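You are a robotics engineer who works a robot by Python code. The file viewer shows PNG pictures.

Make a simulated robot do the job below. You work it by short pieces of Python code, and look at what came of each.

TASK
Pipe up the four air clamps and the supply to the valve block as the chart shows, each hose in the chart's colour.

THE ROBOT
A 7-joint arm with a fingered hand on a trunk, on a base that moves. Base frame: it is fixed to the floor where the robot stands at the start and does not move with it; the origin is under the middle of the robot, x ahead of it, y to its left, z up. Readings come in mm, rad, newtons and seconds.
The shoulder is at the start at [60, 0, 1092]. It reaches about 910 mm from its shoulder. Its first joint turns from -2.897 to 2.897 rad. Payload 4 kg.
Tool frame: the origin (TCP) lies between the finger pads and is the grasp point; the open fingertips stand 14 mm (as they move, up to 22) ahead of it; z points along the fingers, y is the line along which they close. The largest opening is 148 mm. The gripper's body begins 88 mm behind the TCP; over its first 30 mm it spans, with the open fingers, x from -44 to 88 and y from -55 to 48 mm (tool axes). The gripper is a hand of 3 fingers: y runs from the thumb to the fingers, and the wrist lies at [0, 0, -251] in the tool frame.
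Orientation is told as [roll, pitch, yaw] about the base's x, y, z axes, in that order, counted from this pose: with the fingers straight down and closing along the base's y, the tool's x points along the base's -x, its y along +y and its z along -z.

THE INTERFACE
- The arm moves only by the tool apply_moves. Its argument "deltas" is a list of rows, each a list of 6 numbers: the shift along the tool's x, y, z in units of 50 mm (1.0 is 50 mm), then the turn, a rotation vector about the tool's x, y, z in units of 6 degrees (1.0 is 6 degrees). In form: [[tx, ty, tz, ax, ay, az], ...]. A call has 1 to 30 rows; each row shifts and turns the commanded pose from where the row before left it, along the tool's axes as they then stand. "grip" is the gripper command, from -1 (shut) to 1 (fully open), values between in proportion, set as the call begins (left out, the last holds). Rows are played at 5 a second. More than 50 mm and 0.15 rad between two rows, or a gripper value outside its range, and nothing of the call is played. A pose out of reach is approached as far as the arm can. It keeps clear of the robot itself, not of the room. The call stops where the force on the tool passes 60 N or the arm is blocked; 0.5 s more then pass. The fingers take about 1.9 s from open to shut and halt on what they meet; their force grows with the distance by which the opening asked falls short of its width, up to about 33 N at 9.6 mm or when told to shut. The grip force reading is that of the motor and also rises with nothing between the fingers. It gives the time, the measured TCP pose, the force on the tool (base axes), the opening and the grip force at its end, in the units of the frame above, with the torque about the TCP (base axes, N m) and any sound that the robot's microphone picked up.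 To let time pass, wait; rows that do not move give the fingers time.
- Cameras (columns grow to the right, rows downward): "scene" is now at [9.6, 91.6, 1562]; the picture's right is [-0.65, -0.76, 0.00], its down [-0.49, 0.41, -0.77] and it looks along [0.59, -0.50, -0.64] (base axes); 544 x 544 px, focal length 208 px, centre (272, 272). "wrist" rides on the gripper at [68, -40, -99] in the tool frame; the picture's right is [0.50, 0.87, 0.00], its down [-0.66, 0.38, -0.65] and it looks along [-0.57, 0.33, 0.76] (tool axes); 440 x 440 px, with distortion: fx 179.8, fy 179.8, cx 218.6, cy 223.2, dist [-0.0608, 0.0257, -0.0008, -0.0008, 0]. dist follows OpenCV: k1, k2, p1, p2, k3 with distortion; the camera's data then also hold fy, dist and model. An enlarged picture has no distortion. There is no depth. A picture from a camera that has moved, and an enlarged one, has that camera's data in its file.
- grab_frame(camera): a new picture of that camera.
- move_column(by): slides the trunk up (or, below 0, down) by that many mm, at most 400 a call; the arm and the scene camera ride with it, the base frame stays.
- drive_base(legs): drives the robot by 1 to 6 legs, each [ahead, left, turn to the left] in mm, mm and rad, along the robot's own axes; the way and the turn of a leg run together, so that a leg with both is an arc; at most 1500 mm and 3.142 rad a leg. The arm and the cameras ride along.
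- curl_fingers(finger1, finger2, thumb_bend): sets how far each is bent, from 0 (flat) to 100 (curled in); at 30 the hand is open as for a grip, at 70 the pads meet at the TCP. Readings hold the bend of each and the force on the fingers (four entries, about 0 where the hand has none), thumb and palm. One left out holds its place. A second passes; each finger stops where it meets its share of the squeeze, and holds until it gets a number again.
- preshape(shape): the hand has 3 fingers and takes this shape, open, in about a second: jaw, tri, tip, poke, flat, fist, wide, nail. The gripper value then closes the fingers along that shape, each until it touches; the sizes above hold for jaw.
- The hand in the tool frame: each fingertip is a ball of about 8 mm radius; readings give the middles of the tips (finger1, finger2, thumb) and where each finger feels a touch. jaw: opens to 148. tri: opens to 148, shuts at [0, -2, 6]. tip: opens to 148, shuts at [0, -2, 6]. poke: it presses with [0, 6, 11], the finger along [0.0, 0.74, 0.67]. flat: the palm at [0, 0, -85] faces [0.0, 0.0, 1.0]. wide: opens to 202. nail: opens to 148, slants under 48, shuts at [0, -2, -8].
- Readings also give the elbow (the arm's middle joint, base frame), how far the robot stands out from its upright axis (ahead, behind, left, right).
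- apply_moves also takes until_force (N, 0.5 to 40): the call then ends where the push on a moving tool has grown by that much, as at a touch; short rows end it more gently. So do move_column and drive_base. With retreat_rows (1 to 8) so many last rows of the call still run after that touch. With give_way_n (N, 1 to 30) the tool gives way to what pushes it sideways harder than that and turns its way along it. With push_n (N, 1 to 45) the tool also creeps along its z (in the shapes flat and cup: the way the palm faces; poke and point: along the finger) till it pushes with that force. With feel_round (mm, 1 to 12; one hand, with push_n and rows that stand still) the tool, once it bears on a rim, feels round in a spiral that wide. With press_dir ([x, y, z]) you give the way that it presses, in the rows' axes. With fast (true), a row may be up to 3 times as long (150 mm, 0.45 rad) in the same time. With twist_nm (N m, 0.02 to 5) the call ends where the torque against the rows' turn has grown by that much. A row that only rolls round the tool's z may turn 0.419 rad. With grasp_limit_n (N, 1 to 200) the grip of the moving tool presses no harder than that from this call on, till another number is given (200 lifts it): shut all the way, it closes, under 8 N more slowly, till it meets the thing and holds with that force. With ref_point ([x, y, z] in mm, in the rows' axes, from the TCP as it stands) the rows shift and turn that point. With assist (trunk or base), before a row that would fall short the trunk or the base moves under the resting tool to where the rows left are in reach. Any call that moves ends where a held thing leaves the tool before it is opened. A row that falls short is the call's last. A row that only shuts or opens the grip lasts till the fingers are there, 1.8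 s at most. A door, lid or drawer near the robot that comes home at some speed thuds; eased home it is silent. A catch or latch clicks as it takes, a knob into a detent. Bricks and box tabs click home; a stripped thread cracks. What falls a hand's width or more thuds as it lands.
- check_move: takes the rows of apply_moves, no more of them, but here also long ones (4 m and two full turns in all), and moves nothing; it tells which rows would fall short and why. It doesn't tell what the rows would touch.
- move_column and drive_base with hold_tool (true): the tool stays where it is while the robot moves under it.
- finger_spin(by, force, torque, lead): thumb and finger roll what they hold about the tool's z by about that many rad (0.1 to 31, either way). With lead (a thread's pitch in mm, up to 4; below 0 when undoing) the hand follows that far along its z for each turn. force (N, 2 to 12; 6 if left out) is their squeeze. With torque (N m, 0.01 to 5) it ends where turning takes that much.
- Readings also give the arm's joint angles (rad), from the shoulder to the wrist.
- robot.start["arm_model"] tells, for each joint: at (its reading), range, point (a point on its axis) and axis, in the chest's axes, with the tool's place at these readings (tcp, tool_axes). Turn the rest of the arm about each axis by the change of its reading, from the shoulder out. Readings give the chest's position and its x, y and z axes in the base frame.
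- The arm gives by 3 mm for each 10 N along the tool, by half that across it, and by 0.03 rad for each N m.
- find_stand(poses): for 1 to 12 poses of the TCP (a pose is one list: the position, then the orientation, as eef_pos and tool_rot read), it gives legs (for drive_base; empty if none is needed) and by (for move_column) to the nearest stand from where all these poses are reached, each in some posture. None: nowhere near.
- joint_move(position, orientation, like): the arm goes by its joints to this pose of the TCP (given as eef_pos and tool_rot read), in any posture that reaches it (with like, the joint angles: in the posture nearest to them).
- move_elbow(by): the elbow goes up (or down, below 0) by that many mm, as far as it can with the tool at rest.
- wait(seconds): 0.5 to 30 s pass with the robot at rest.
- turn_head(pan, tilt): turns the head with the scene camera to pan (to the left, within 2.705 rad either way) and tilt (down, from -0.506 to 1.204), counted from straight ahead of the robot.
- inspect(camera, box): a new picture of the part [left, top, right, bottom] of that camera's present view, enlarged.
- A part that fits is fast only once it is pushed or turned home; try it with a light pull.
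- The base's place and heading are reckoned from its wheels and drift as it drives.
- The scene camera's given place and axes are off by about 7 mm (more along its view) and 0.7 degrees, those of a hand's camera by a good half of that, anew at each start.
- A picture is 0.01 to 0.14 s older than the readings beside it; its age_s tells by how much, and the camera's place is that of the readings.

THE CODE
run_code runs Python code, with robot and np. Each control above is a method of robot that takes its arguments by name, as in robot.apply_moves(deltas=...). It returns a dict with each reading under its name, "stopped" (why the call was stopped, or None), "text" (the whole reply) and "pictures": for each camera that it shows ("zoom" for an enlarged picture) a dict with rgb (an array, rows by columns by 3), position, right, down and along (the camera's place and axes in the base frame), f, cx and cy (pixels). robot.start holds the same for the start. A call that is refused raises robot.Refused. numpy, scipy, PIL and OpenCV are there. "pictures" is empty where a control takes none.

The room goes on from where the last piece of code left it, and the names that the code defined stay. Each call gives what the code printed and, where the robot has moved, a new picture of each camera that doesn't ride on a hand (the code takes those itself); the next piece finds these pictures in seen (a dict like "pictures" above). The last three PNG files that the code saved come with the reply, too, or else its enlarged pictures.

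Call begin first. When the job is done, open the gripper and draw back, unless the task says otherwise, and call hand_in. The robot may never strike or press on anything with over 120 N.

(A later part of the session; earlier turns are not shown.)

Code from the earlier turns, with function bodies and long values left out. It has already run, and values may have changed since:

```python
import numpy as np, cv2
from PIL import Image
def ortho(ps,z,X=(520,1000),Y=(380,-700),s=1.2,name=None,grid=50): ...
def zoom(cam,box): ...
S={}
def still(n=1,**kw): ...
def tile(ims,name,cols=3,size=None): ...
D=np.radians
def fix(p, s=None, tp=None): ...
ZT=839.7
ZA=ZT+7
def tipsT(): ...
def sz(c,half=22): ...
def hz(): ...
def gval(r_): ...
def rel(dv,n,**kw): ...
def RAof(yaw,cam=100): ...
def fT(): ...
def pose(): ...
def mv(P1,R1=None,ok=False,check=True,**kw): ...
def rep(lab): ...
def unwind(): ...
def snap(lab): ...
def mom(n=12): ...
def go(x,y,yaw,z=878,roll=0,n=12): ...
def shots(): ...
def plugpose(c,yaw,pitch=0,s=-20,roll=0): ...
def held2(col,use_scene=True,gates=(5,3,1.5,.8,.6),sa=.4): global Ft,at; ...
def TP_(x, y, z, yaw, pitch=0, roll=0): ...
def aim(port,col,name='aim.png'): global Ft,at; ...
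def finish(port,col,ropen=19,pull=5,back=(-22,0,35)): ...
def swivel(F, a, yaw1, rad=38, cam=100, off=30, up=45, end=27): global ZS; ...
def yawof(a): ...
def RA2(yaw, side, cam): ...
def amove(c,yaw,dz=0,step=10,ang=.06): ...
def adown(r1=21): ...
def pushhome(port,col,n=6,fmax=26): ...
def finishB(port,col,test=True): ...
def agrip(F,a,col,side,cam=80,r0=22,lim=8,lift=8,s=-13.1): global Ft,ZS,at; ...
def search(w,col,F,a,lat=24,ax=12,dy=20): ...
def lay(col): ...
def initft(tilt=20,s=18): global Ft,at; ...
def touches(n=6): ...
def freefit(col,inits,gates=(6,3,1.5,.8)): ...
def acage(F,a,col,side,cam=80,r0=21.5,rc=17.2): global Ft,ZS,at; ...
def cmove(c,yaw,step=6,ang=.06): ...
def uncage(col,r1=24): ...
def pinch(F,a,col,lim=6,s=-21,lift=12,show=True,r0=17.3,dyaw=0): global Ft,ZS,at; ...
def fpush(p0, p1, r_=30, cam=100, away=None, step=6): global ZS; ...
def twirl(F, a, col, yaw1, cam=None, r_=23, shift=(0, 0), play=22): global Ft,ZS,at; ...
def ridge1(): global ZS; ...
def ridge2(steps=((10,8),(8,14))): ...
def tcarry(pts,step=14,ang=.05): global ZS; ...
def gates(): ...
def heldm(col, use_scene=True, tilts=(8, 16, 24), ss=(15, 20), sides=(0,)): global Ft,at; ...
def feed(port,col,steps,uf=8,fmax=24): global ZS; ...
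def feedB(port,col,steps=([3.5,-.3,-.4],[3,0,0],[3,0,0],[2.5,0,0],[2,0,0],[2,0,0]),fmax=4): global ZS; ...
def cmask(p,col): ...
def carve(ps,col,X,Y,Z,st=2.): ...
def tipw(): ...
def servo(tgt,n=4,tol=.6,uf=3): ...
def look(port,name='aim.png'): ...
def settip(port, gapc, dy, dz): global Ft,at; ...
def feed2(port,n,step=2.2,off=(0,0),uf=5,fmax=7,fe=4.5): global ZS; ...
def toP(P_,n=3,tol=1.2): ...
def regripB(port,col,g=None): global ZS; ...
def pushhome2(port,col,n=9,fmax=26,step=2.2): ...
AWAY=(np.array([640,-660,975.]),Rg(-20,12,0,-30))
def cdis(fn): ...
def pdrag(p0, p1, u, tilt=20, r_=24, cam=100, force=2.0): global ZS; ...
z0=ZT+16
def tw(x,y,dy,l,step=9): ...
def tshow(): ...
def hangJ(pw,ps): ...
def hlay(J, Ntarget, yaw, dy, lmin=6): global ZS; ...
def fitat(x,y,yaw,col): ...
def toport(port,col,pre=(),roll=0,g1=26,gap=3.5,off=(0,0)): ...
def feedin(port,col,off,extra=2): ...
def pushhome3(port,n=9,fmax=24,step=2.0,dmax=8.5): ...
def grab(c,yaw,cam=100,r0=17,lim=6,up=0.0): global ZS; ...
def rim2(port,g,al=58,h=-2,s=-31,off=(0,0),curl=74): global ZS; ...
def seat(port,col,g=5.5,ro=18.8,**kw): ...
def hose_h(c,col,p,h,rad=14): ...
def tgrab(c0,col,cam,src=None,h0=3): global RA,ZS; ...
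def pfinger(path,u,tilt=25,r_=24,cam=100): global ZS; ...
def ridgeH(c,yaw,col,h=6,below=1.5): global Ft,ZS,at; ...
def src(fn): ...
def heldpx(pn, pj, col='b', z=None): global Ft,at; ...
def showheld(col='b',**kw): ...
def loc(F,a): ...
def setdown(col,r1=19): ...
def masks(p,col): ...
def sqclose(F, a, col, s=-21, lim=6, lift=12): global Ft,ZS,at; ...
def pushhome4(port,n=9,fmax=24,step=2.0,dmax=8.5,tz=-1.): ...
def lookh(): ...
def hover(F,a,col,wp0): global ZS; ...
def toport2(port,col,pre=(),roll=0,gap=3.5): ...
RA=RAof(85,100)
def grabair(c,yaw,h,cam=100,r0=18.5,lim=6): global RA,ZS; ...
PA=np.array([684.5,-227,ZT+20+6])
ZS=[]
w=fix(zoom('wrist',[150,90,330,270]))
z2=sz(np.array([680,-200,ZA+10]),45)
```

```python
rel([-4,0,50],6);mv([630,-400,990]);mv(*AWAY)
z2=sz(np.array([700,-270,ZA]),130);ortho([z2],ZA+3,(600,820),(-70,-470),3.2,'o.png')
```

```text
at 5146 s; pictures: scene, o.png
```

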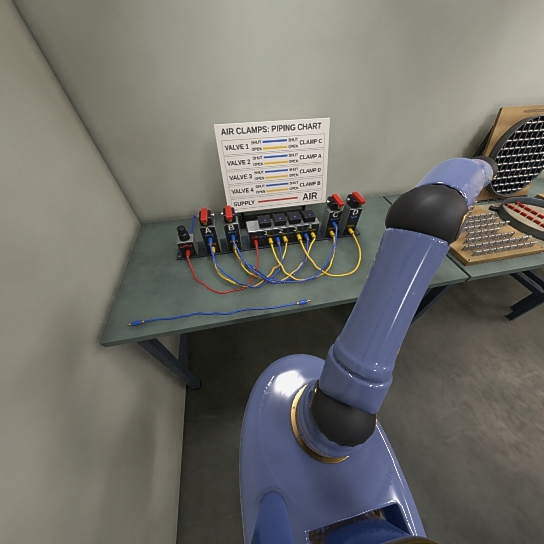

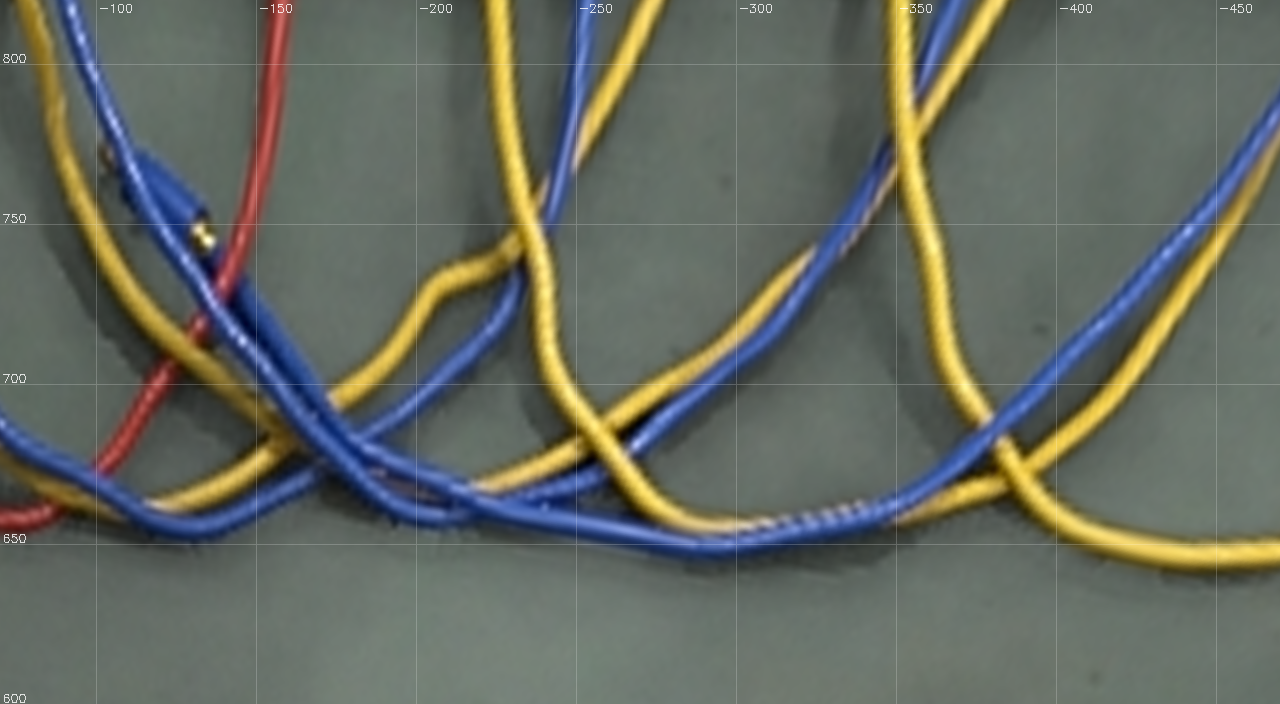

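```python
mv([640,-400,985],RAof(90,100))
pdrag(np.array([656.5,-253]),np.array([615.,-275]),(0,-1))
mv([630,-400,990],RAof(90,100));mv(*AWAY)
z2=sz(np.array([690,-270,ZA]),130);ortho([z2],ZA,(560,820),(-70,-470),3.2,'o.png')
```

```text
tips [[0.2, 20.9, -14.8], [18.4, -14.0, -1.9], [-20.7, -12.7, -1.8]] 0
down [ 658.  -253.8  851.5] 11.8 [0.0, 0.0, 0.1, 0.0, 0.0, 0.0] [0.2 0.6 1.6]
[ 638.2 -262.8  853.2] [0.0, 0.1, 0.0, 0.0, 0.1, 0.1] [1.  0.5 1.2]
[ 615.2 -276.6  852.6] [0.1, 0.0, 0.0, 0.1, 0.0, 0.0] [0.5 0.5 1.7]
at 5164 s; pictures: scene, t.png, o.png
```

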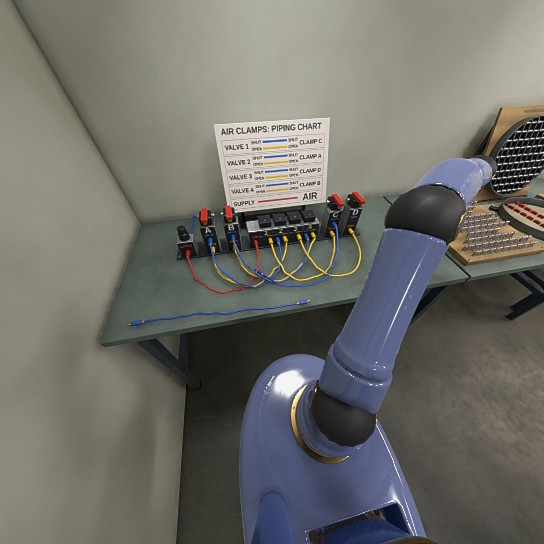

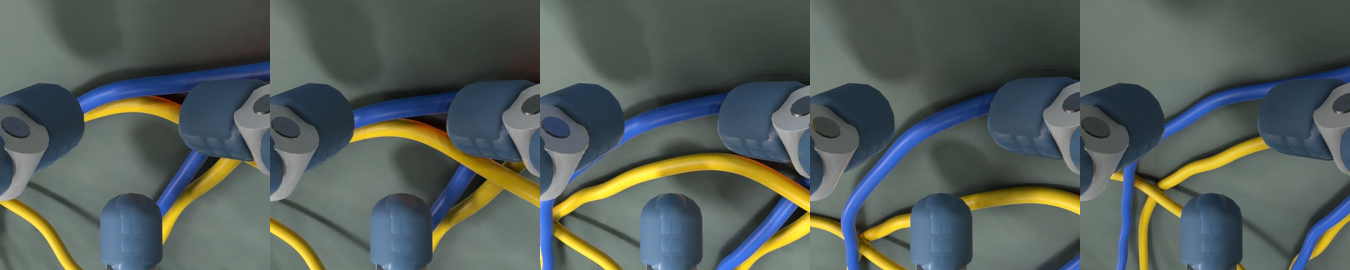

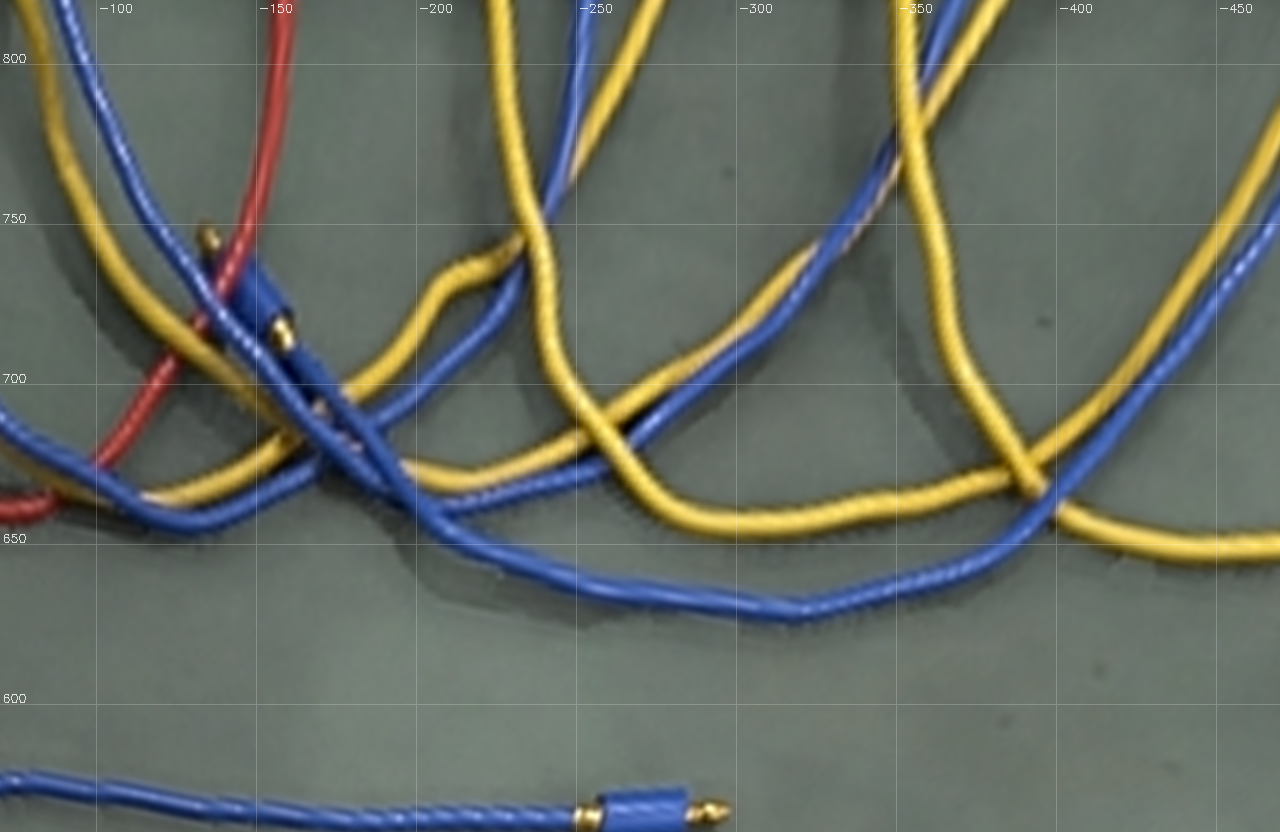

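```python
s_=sz(np.array([635,-260,ZT]),22)
mv([640,-400,985],RAof(90,100))
c=tgrab((635,-260),'b',100,src=s_,h0=8)
ZS=[]
tw(c[0]-8,c[1]-10,0,15,4)
tw(c[0]-16,c[1]-18,-5,35,4)
z2=sz(np.array([700,-200,ZA+10]),70);Image.fromarray(np.asarray(z2['rgb']).astype(np.uint8)).save('o.png');tshow()
```

```text
[(3, 3.2), (5, 2.2), (7, 1.2), (9, 0.2), (11, 0.8), (13, 1.9), (16, 3.5), (20, 5.1)]
hose [ 633.4 -259.8] 79.2 height 9
down [-1.3  0.1  0.1] [None, [-15.3, 7.1, 14.7], None] [ 0.8 -0.   3.1]
[68.0, 67.0, 70.0] [1.2, 1.4, 0.1, 0.0, 1.0, 0.0] [-0.1 -0.1  6. ] [-0.3 -1.   1.5]
[ 625.4 -269.8    0.    15. ] [-0.6 -0.5 -0.7] 6.4
[ 617.4 -277.8   -5.    35. ] [-0.4  0.3 -0.3] 6.2
at 5181 s; pictures: scene, o.png, t.png
```

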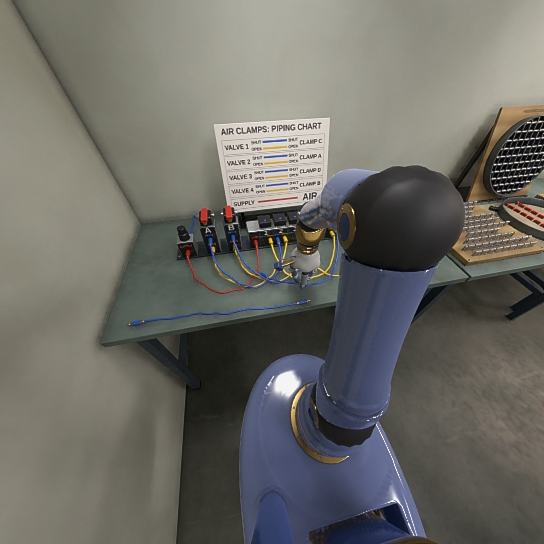

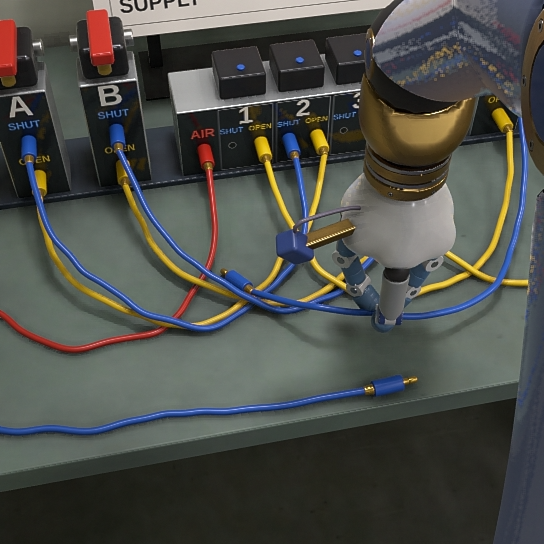

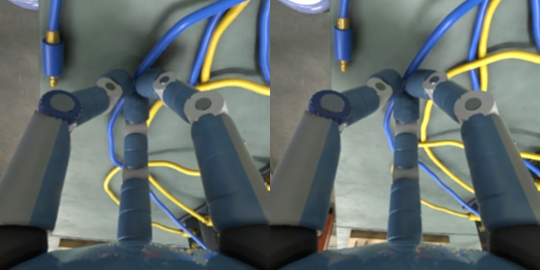

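```python
ZS=[];O=[]
def lk():
    z2=sz(np.array([740,-190,ZA+5]),60);O.append(ortho([z2],ZA,(650,850),(-110,-270),2.6))
tw(617,-278,-16,42,4);lk()
tw(622,-262,-26,42,4);lk()
tw(630,-248,-32,36,4);lk()
Image.fromarray(np.hstack(O)).save('o.png')
```

```text
[ 617 -278  -16   42] [-0.   0.3 -0.1] 5.9
[ 622 -262  -26   42] [ 1.1 -0.2  0.4] 5.9
[ 630 -248  -32   36] [-0.1 -0.5 -0.2] 6.2
at 5184 s; pictures: scene, o.png
```

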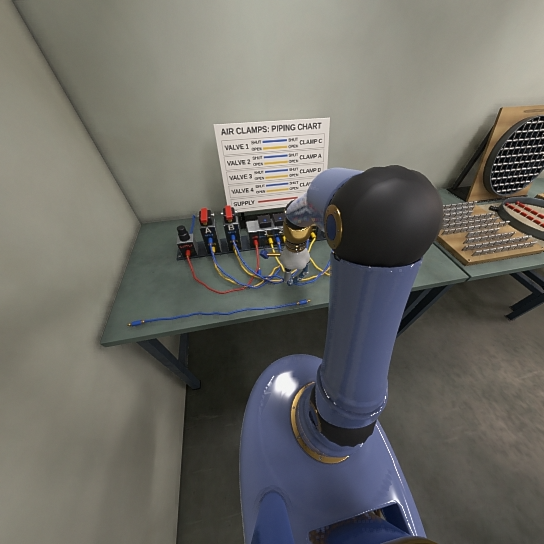

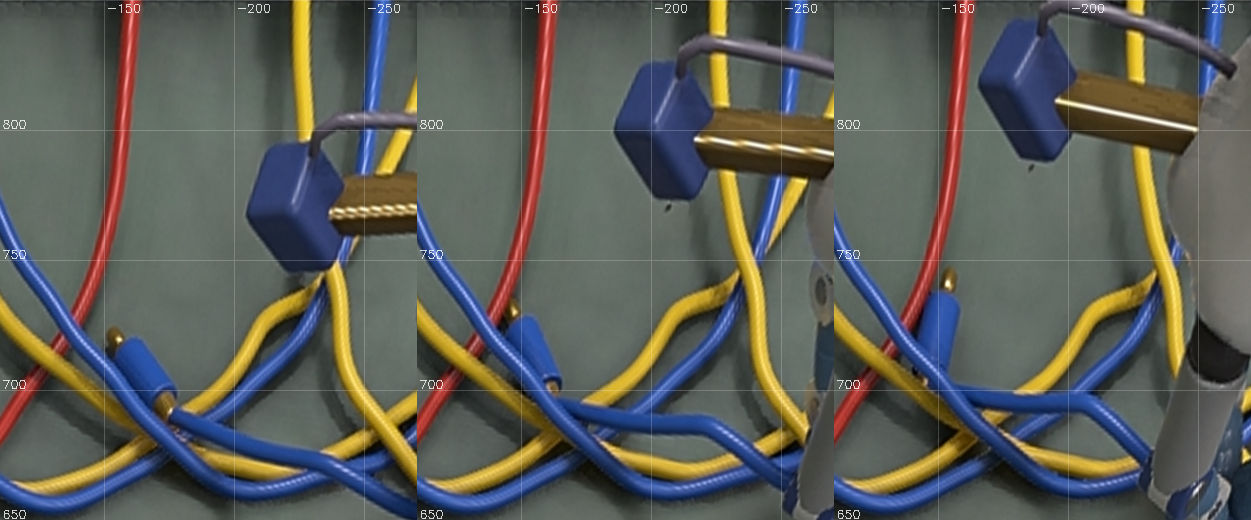

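```python
ZS=[]
tw(618,-280,-20,45,5)
tw(625,-280,-20,85,5)
tw(640,-270,-28,125,5)
tw(660,-262,-35,135,5)
zS=sz(pose()[0]+[45,35,-70],80);zW=fix(zoom('wrist',[140,0,440,300]))
tile([np.asarray(zW['rgb']).astype(np.uint8),np.asarray(zS['rgb']).astype(np.uint8)],'o.png',2,544)
```

```text
[ 618 -280  -20   45] [ 0.8 -0.1 -0.5] 6.0
[ 625 -280  -20   85] [ 0.6 -0.1  0.3] 5.6
[ 640 -270  -28  125] [ 0.6 -0.7 -0.8] 5.8
[ 660 -262  -35  135] [-0.8 -0.8 -0.5] 6.2
at 5193 s; pictures: scene, o.png
```

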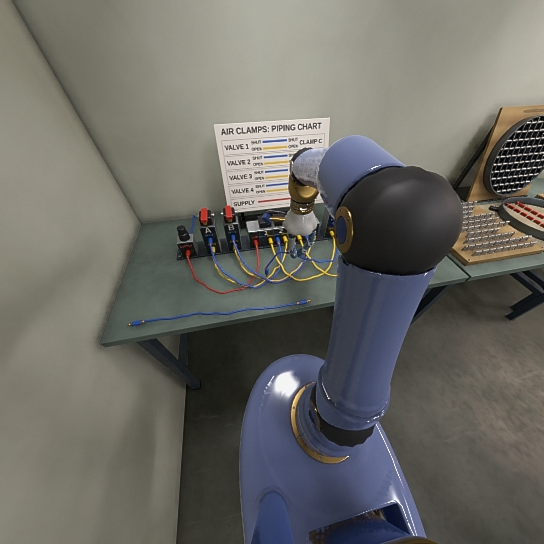

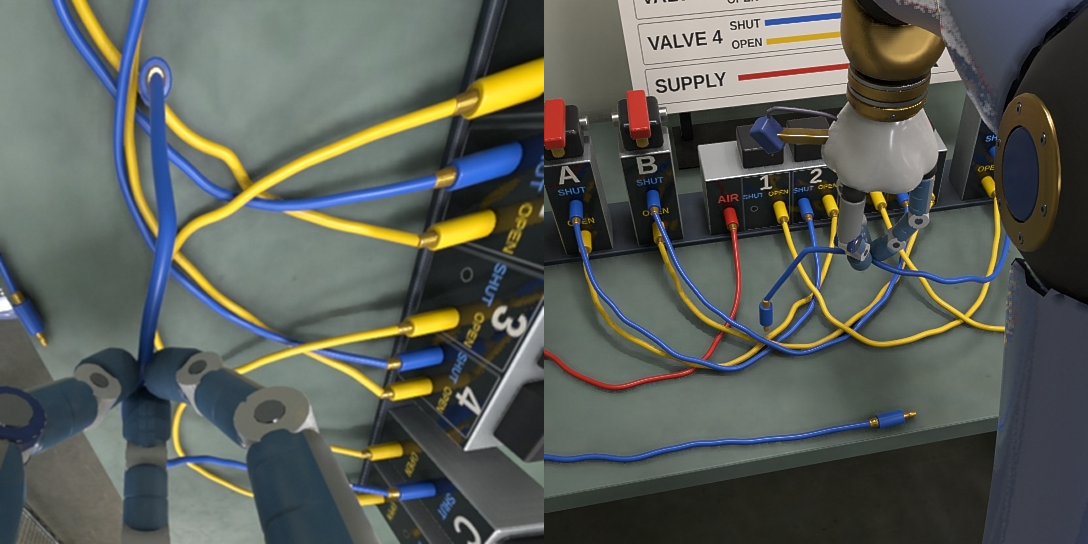

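```python
J=hangJ((156,75),(223,330));dJ=J-pose()[0];print(np.degrees(np.arctan2(dJ[1],dJ[0])),S['joint angles'])
ZS=[]
tw(668,-240,-60,140,5)
tw(672,-222,-82,140,5)
zS=sz(pose()[0]+[60,25,-70],80);zW=fix(zoom('wrist',[140,0,440,300]))
tile([np.asarray(zW['rgb']).astype(np.uint8),np.asarray(zS['rgb']).astype(np.uint8)],'o.png',2,544);print(S['joint angles'])
```

```text
joint [ 690.4 -172.2  905.1] [-0.  -0.1  0.4  0. ] [ 32.9  90.  -85.2] nipple height 15.4
69.94678527430487 [-0.04, 0.168, -0.138, 1.752, 0.03, 1.22, 0.691]
[ 668 -240  -60  140] [-0.1 -0.1 -0.4] 6.5
[ 672 -222  -82  140] [ 0.7 -0.1 -0.5] 5.6
[-0.171, 0.206, -0.182, 1.689, 0.042, 1.253, 1.599]
at 5197 s; pictures: scene, o.png
```

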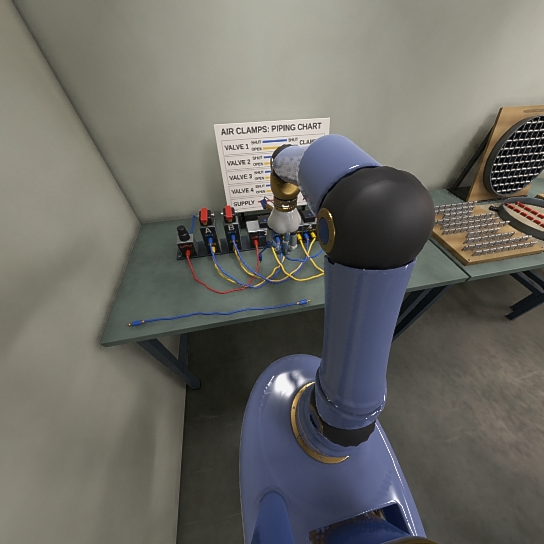

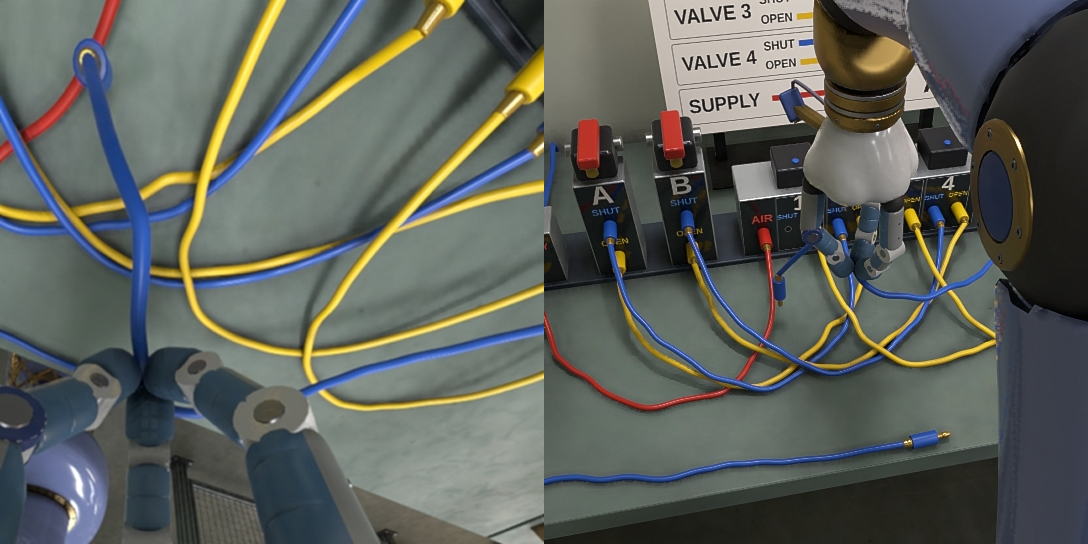

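```python
J=hangJ((88,57),(236,303));dJ=J-pose()[0];print(np.degrees(np.arctan2(dJ[1],dJ[0])))
ZS=[];O=[]
P0=pose()[0].copy();N=np.array([792,-190.]);q=P0[:2]+(N-J[:2]);l0=P0[2]-z0-(J[2]-50-ZT);print(q,l0)
tw(q[0],q[1],-82,l0+16,5);still(2);tw(q[0],q[1],-82,l0+6,4)
zS=sz(pose()[0]+[60,25,-70],70);zW=fix(zoom('wrist',[140,0,440,300]))
tile([np.asarray(zW['rgb']).astype(np.uint8),np.asarray(zS['rgb']).astype(np.uint8)],'o.png',2,544)
```

```text
joint [ 750.6 -160.   919. ] [-0.1 -0.   0.3  0. ] [ 78.8  63.2 -77.1] nipple height 29.3
38.74227253701522
[ 713.205 -253.222] 111.1027731825402
[ 713.2 -253.2  -82.   127.1] [ 0.4  0.3 -0.1] 6.1
[ 713.2 -253.2  -82.   117.1] [0.  0.7 0. ] 5.9
at 5203 s; pictures: scene, o.png
```

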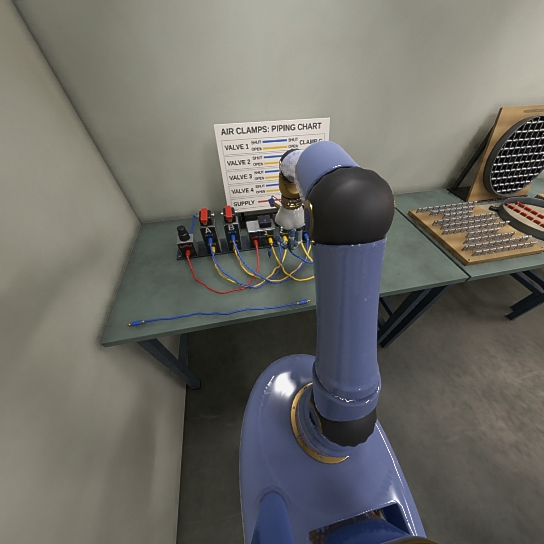

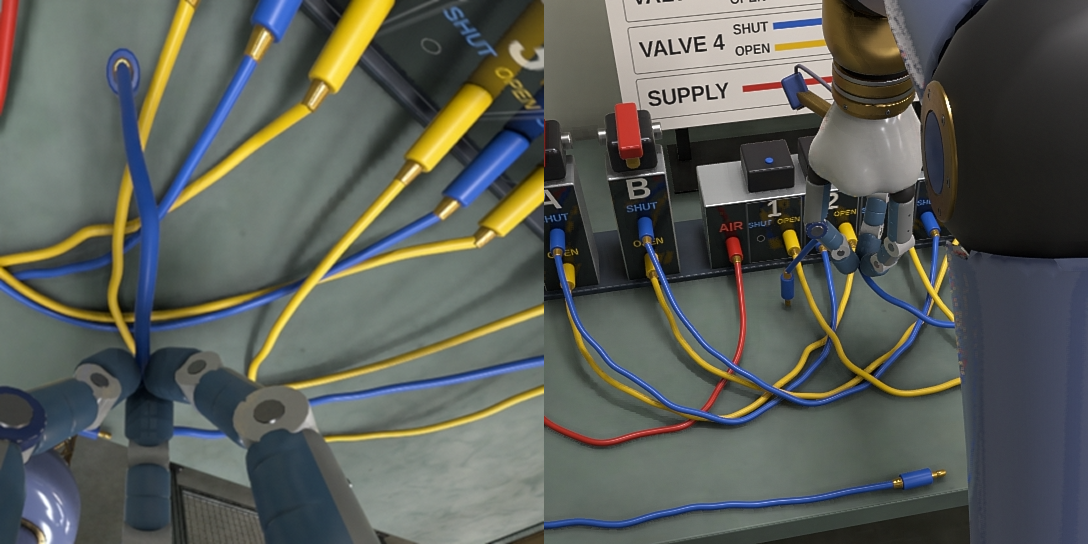

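```python
J=hangJ((122,68),(243,306));dJ=J-pose()[0];print(np.degrees(np.arctan2(dJ[1],dJ[0])))
P0=pose()[0].copy();N=np.array([794,-187.]);q=P0[:2]+(N-J[:2]);l0=P0[2]-z0-(J[2]-50-ZT);print(q,l0)
ZS=[];tw(q[0],q[1],-82,l0+5,4)
for th in (0,25,45,65,85):
    s=47*np.sin(D(th));tw(q[0]-s,q[1],-82,l0-1.5-47*(1-np.cos(D(th))),step=4)
zS=sz(np.array([740,-200,ZA+20]),60);zW=fix(zoom('wrist',[140,0,440,300]))
tile([np.asarray(zW['rgb']).astype(np.uint8),np.asarray(zS['rgb']).astype(np.uint8)],'o.png',2,544)
```

```text
joint [ 798.3 -203.8  886.5] [-0.1 -0.1  0.3  0. ] [ 83.   50.4 -85.3] nipple height -3.2
31.28427448125747
[ 710.986 -237.442] 119.32860794871294
[ 711.  -237.4  -82.   124.3] [ 0.5 -0.5 -0.5] 5.9
[ 711.  -237.4  -82.   117.8] [ 0.3  0.  -0.4] 6.2
[ 691.1 -237.4  -82.   113.4] [ 0.1  1.  -0.2] 5.7
[ 677.8 -237.4  -82.   104.1] [ 0.4 -0.2  0.3] 5.6
[ 668.4 -237.4  -82.    90.7] [ 0.2 -0.2 -0.5] 5.7
[ 664.2 -237.4  -82.    74.9] [-0.2 -0.8 -1.6] 6.2
at 5211 s; pictures: scene, o.png
```

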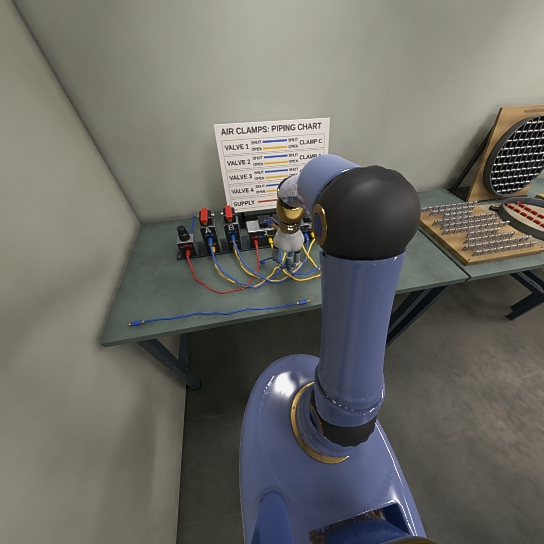

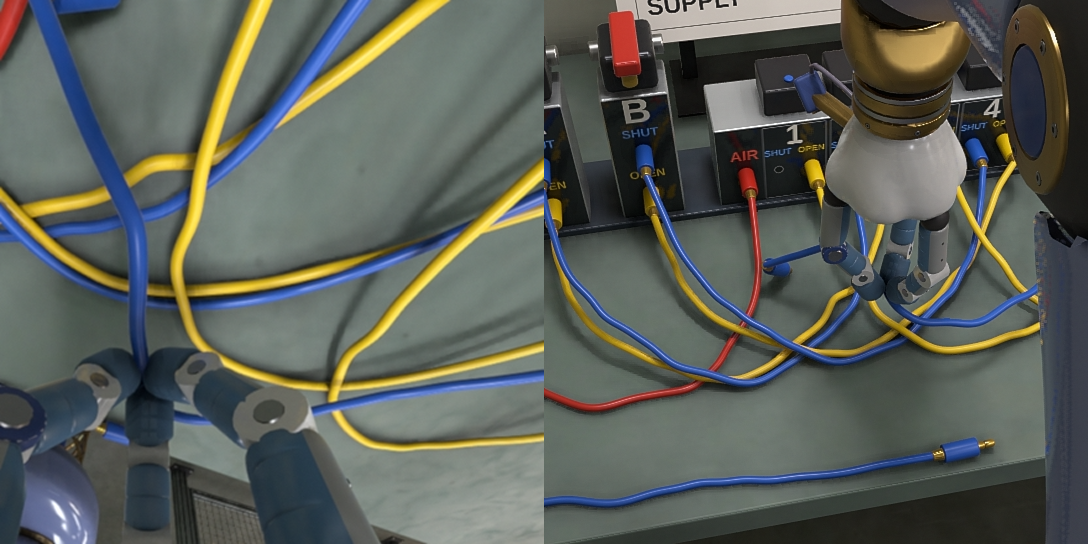

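```python
O=[]
def lk():
    zS=sz(np.array([750,-190,ZA+10]),45);O.append(np.asarray(zS['rgb']).astype(np.uint8))
tw(648,-250,-84,66,4);lk()
tw(632,-258,-86,52,4);lk()
tile(O,'o.png',2,544)
```

```text
[ 648 -250  -84   66] [ 0.8  0.2 -0.6] 5.5
[ 632 -258  -86   52] [-0.4 -0.2 -0.3] 5.9
at 5214 s; pictures: scene, o.png
```

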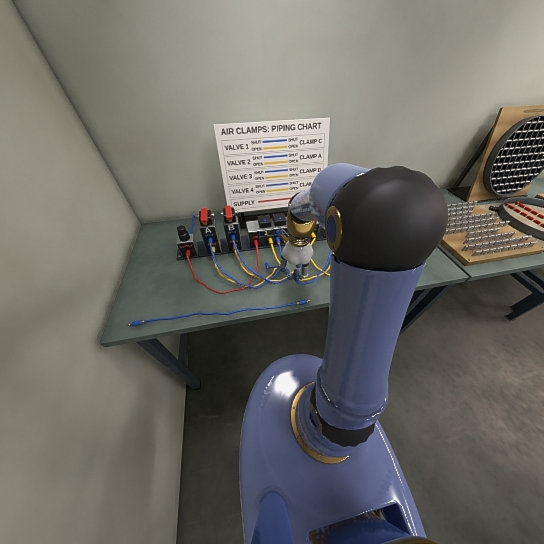

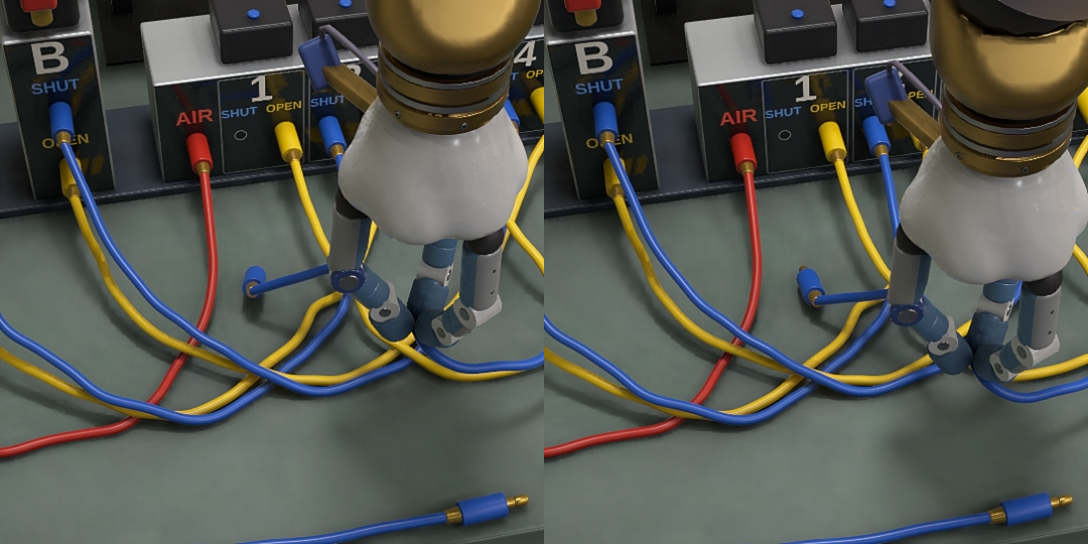

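```python
O=[]
tw(630,-252,-78,38,4);lk()
tw(630,-250,-74,22,4);lk()
still(1,grip=gval(15),grasp_limit_n=200);still(2);rel([0,0,50],6);lk()
tile(O,'t.png',3,440)
mv([630,-400,990],RAof(90,100));mv(*AWAY)
z2=sz(np.array([710,-250,ZA]),130);ortho([z2],ZA,(560,840),(-70,-470),3,'o.png')
```

```text
[ 630 -252  -78   38] [ 0.2  0.3 -0.1] 6.1
[ 630 -250  -74   22] [-0.1  0.1  0.7] 6.2
at 5226 s; pictures: scene, t.png, o.png
```

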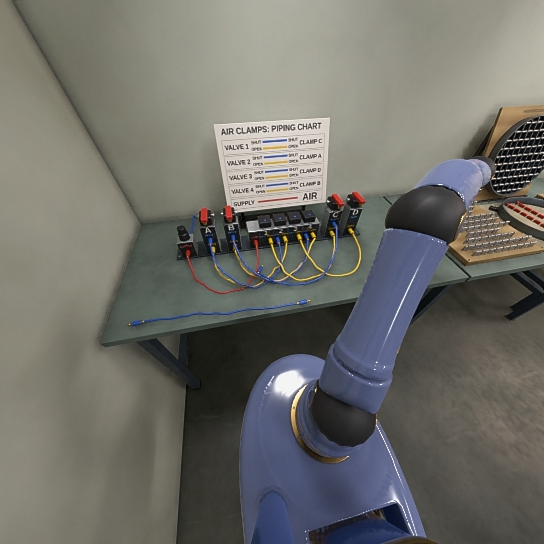

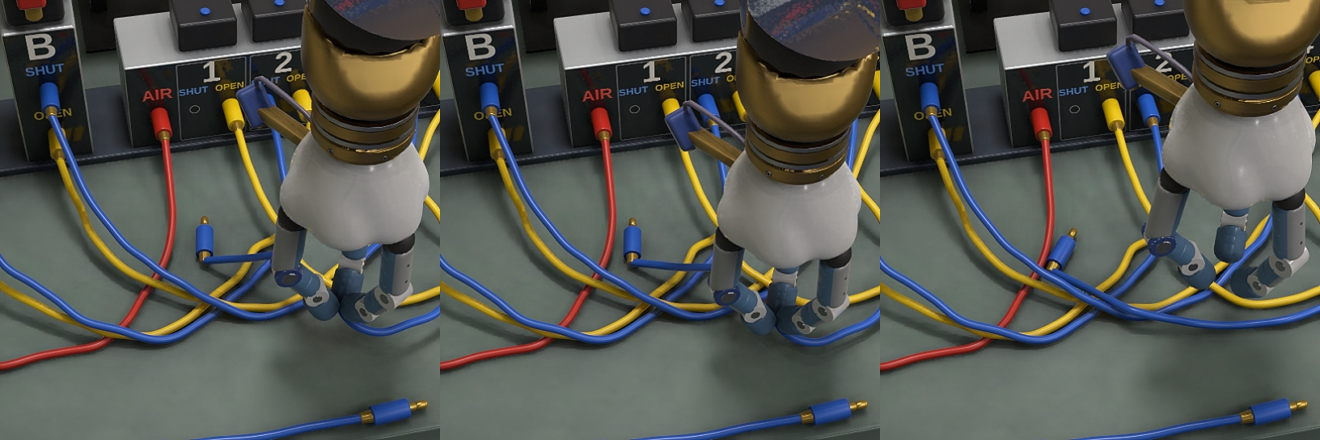

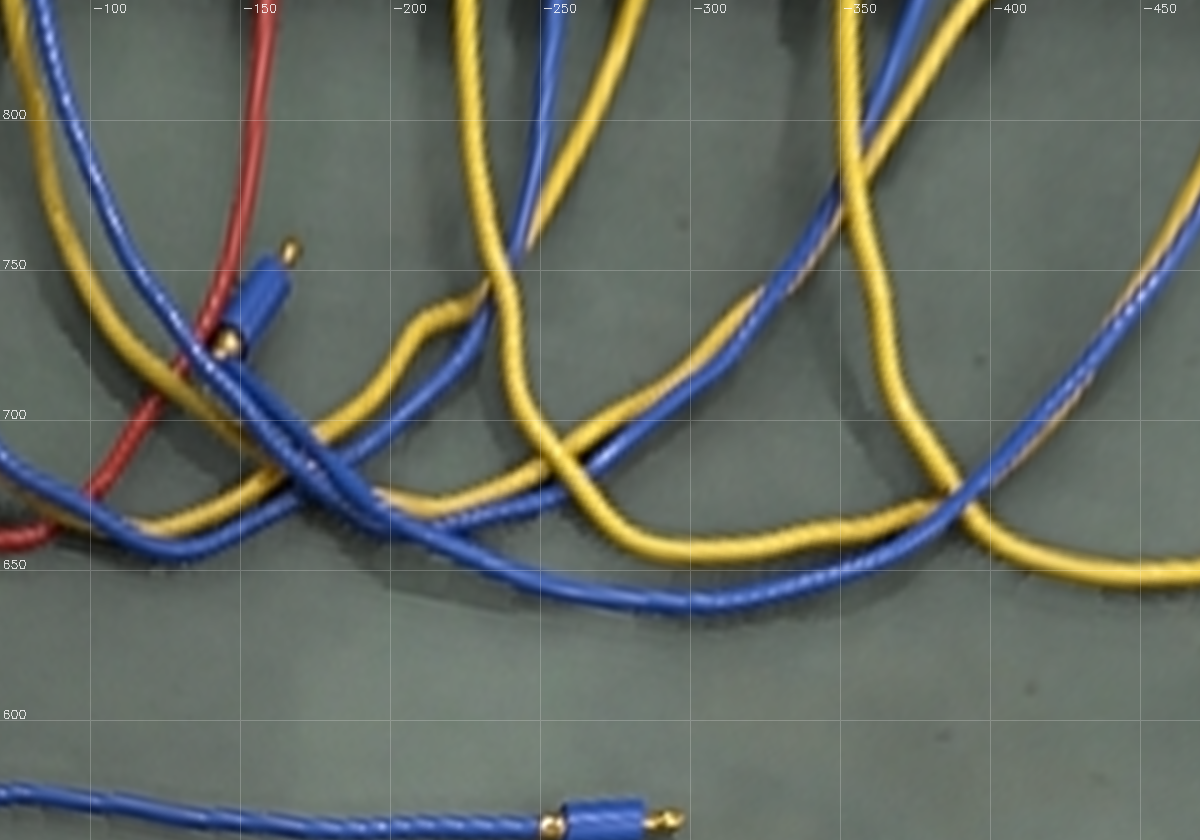

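```python
s_=sz(np.array([641,-275,ZT]),22)
mv([640,-400,985],RAof(90,100))
c=tgrab((641,-275),'b',100,src=s_,h0=8)
ZS=[];O=[]
def lk():
    zS=sz(np.array([690,-190,ZA+30]),80);O.append(np.asarray(zS['rgb']).astype(np.uint8))
tw(c[0]-4,c[1]-12,0,20,4)
tw(c[0]-10,c[1]-28,0,50,4);lk()
tw(c[0]-6,c[1]-10,0,110,5);lk()
tile(O,'o.png',2,544)
```

```text
[(3, 1.1), (5, 0.1), (7, 0.8), (9, 1.8), (11, 2.7), (13, 3.7), (16, 5.0), (20, 6.6)]
hose [ 641.2 -275. ] 82.4 height 5
down [-0.3  1.2  1.6] None [-1.2 -0.5  2.5]
[70.0, 70.0, 70.0] [0.1, 0.0, 0.0, 0.1, 0.0, 0.0] [0.5 1.3 3.2] [-0.3  1.7  1.4]
[ 637.2 -287.     0.    20. ] [ 0.8 -0.4 -0.5] 6.3
[ 631.2 -303.     0.    50. ] [-0.3  1.  -1.2] 6.1
[ 635.2 -285.     0.   110. ] [ 0.5 -0.6  0.8] 6.2
at 5249 s; pictures: scene, o.png
```

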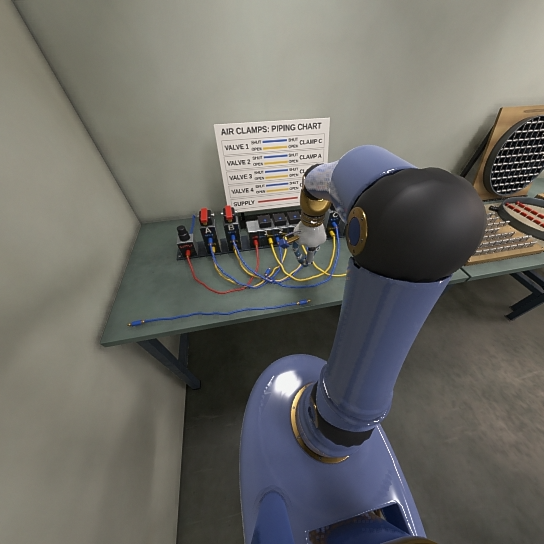

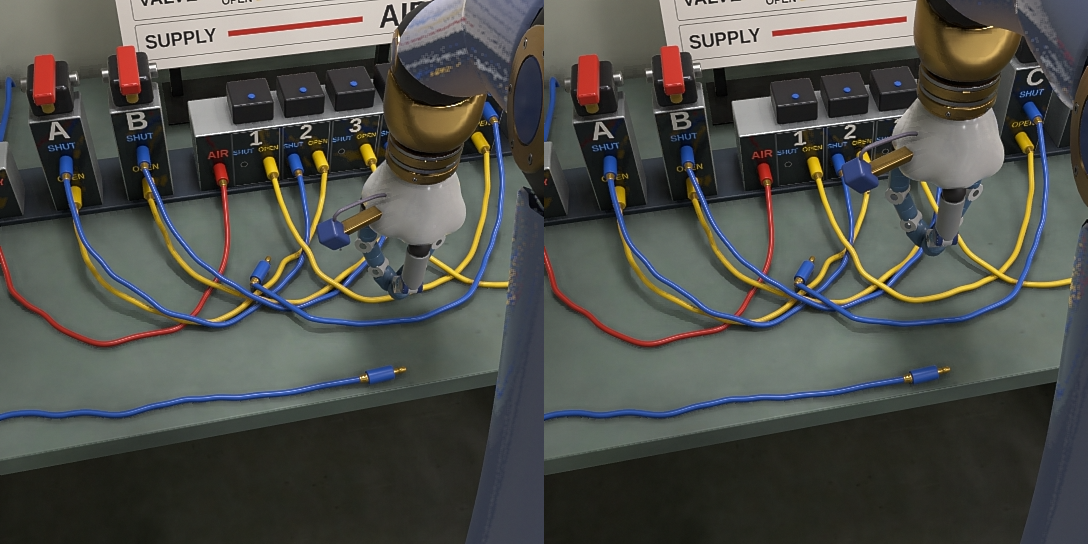

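```python
still(1,grip=gval(20),grasp_limit_n=200);mv([630,-400,990],RAof(90,100));mv(*AWAY)
z2=sz(np.array([690,-250,ZA]),120);ortho([z2],ZA,(560,820),(-70,-470),3,'o.png')
```

```text
at 5255 s; pictures: scene, o.png
```

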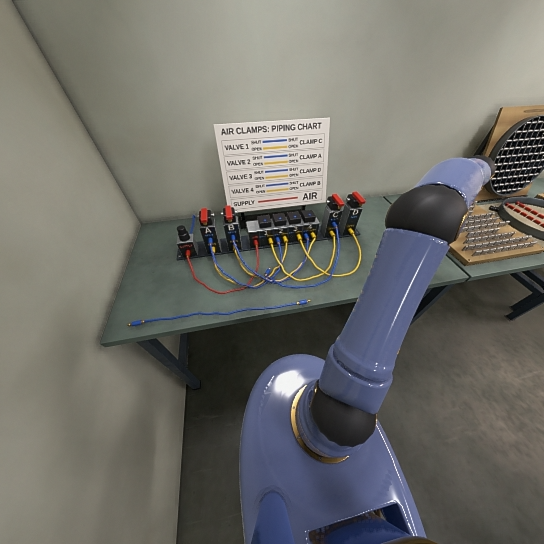

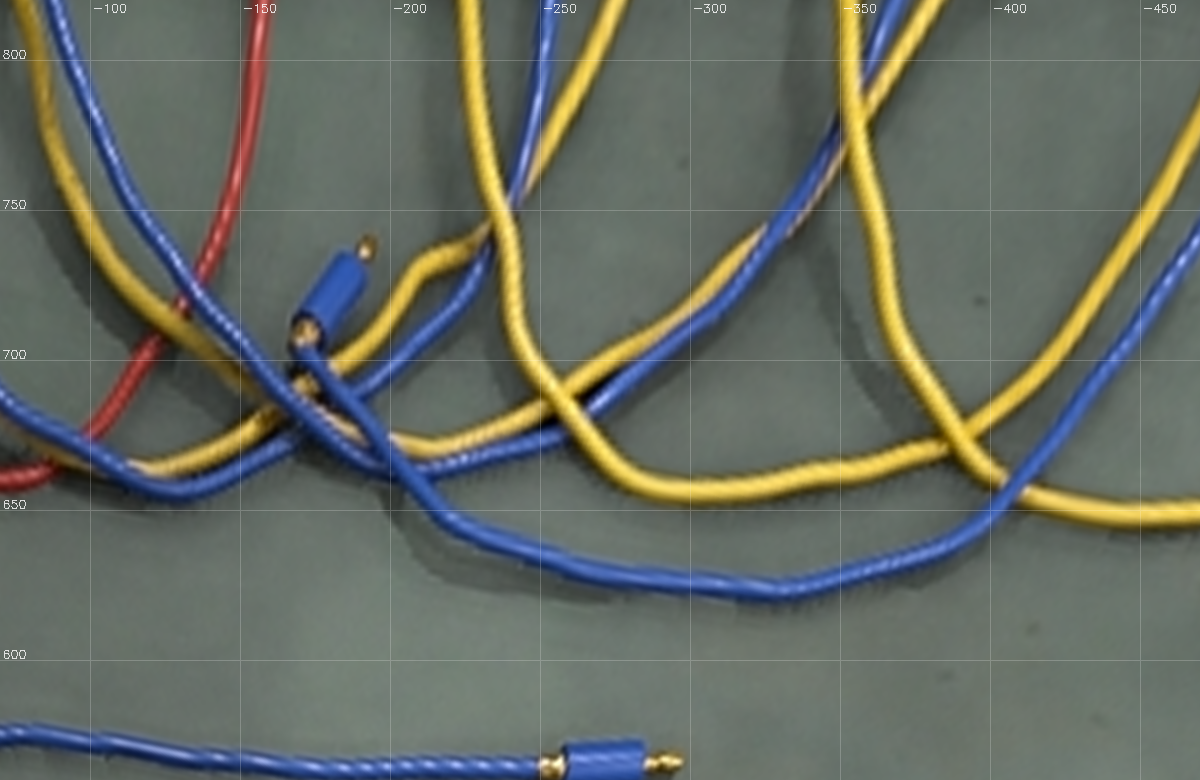

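```python
s_=sz(np.array([630,-272,ZT]),22)
mv([640,-400,985],RAof(90,100))
c=tgrab((630,-272),'b',100,src=s_,h0=7)
ZS=[];O=[]
tw(c[0],c[1],0,30,4);lk()
tw(c[0],c[1],10,70,4);lk()
tile(O,'o.png',2,544)
```

```text
[(3, 3.2), (5, 2.1), (7, 1.1), (9, 0.0), (11, 1.1), (13, 2.3), (16, 3.9), (20, 5.4)]
hose [ 626.5 -271.4] 79.0 height 9
down [0.5 1.8 0.9] [None, [-13.3, 7.3, 15.3], [2.7, -19.2, 14.3]] [0.3 0.6 3.7]
[68.0, 68.0, 70.0] [0.1, 2.3, 0.0, 0.1, 1.5, 0.1] [-0.9 -0.7  6.4] [-0.1  0.6  1.3]
[ 626.5 -271.4    0.    30. ] [-0.3  0.9 -1. ] 6.1
[ 626.5 -271.4   10.    70. ] [0.5 0.3 0. ] 5.8
at 5274 s; pictures: scene, o.png
```

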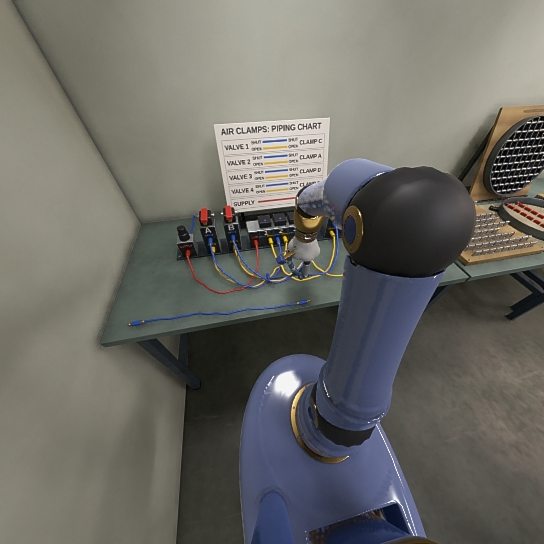

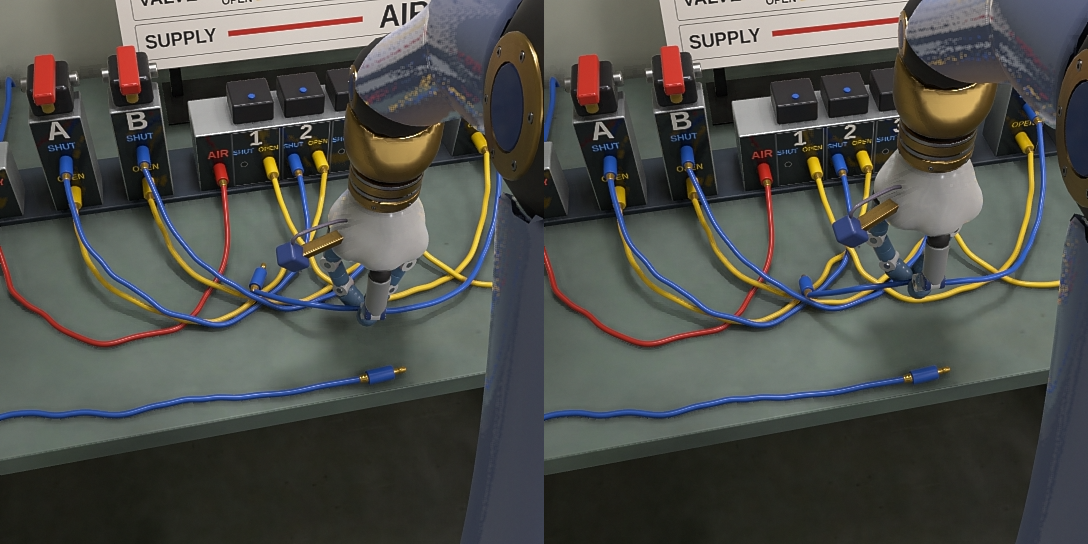

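```python
tw(630,-262,10,125,5)
tw(630,-250,14,148,5)
tw(622,-222,28,145,5)
zS=sz(pose()[0]+[0,55,-70],80);zW=fix(zoom('wrist',[80,0,380,300]))
tile([np.asarray(zW['rgb']).astype(np.uint8),np.asarray(zS['rgb']).astype(np.uint8)],'o.png',2,544)
```

```text
[ 630 -262   10  125] [-0.2  0.2 -0.2] 6.1
[ 630 -250   14  148] [-0.1 -0.4 -0.2] 6.4
[ 622 -222   28  145] [-0.1  0.5 -0.1] 5.8
at 5281 s; pictures: scene, o.png
```

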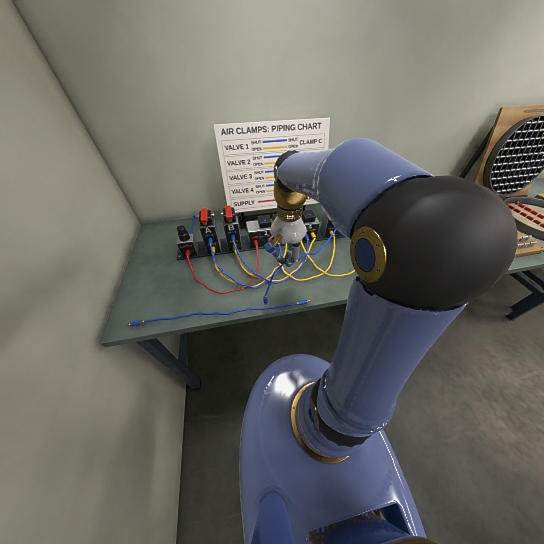

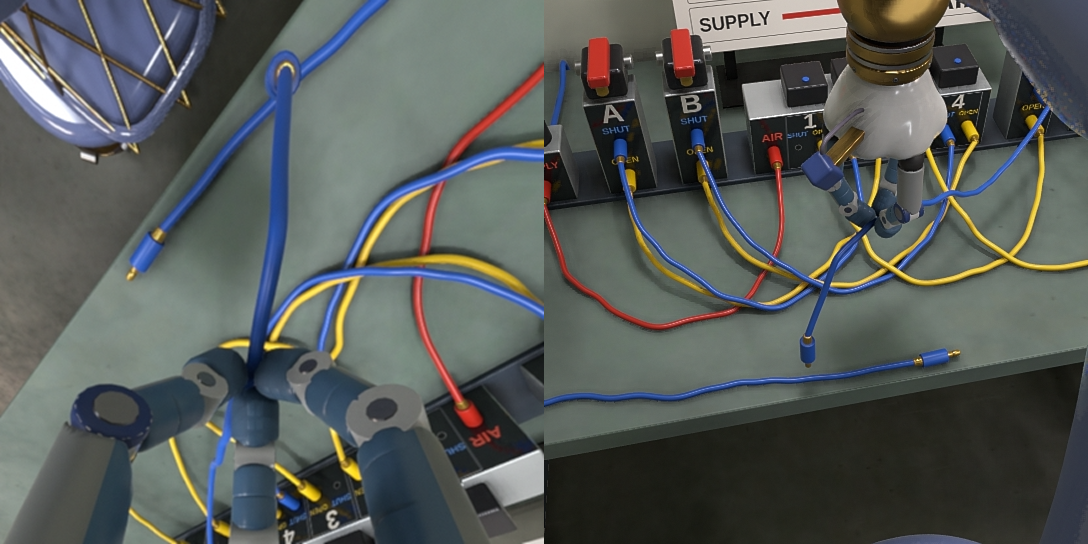

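```python
J=hangJ((286,70),(264,365));dJ=J-pose()[0];print(np.degrees(np.arctan2(dJ[1],dJ[0])))
tw(632,-218,-2,143,5);still(2)
zS=sz(pose()[0]+[0,55,-70],80);zW=fix(zoom('wrist',[80,0,380,300]))
tile([np.asarray(zW['rgb']).astype(np.uint8),np.asarray(zS['rgb']).astype(np.uint8)],'o.png',2,544)
```

```text
joint [ 563.8 -146.1  920.6] [ 0.2 -0.   0.4  0.1] [-59.9  76.2 -80.4] nipple height 30.9
128.15149157799942
[ 632 -218   -2  143] [ 0.2 -0.5 -0.1] 6.2
at 5284 s; pictures: scene, o.png
```

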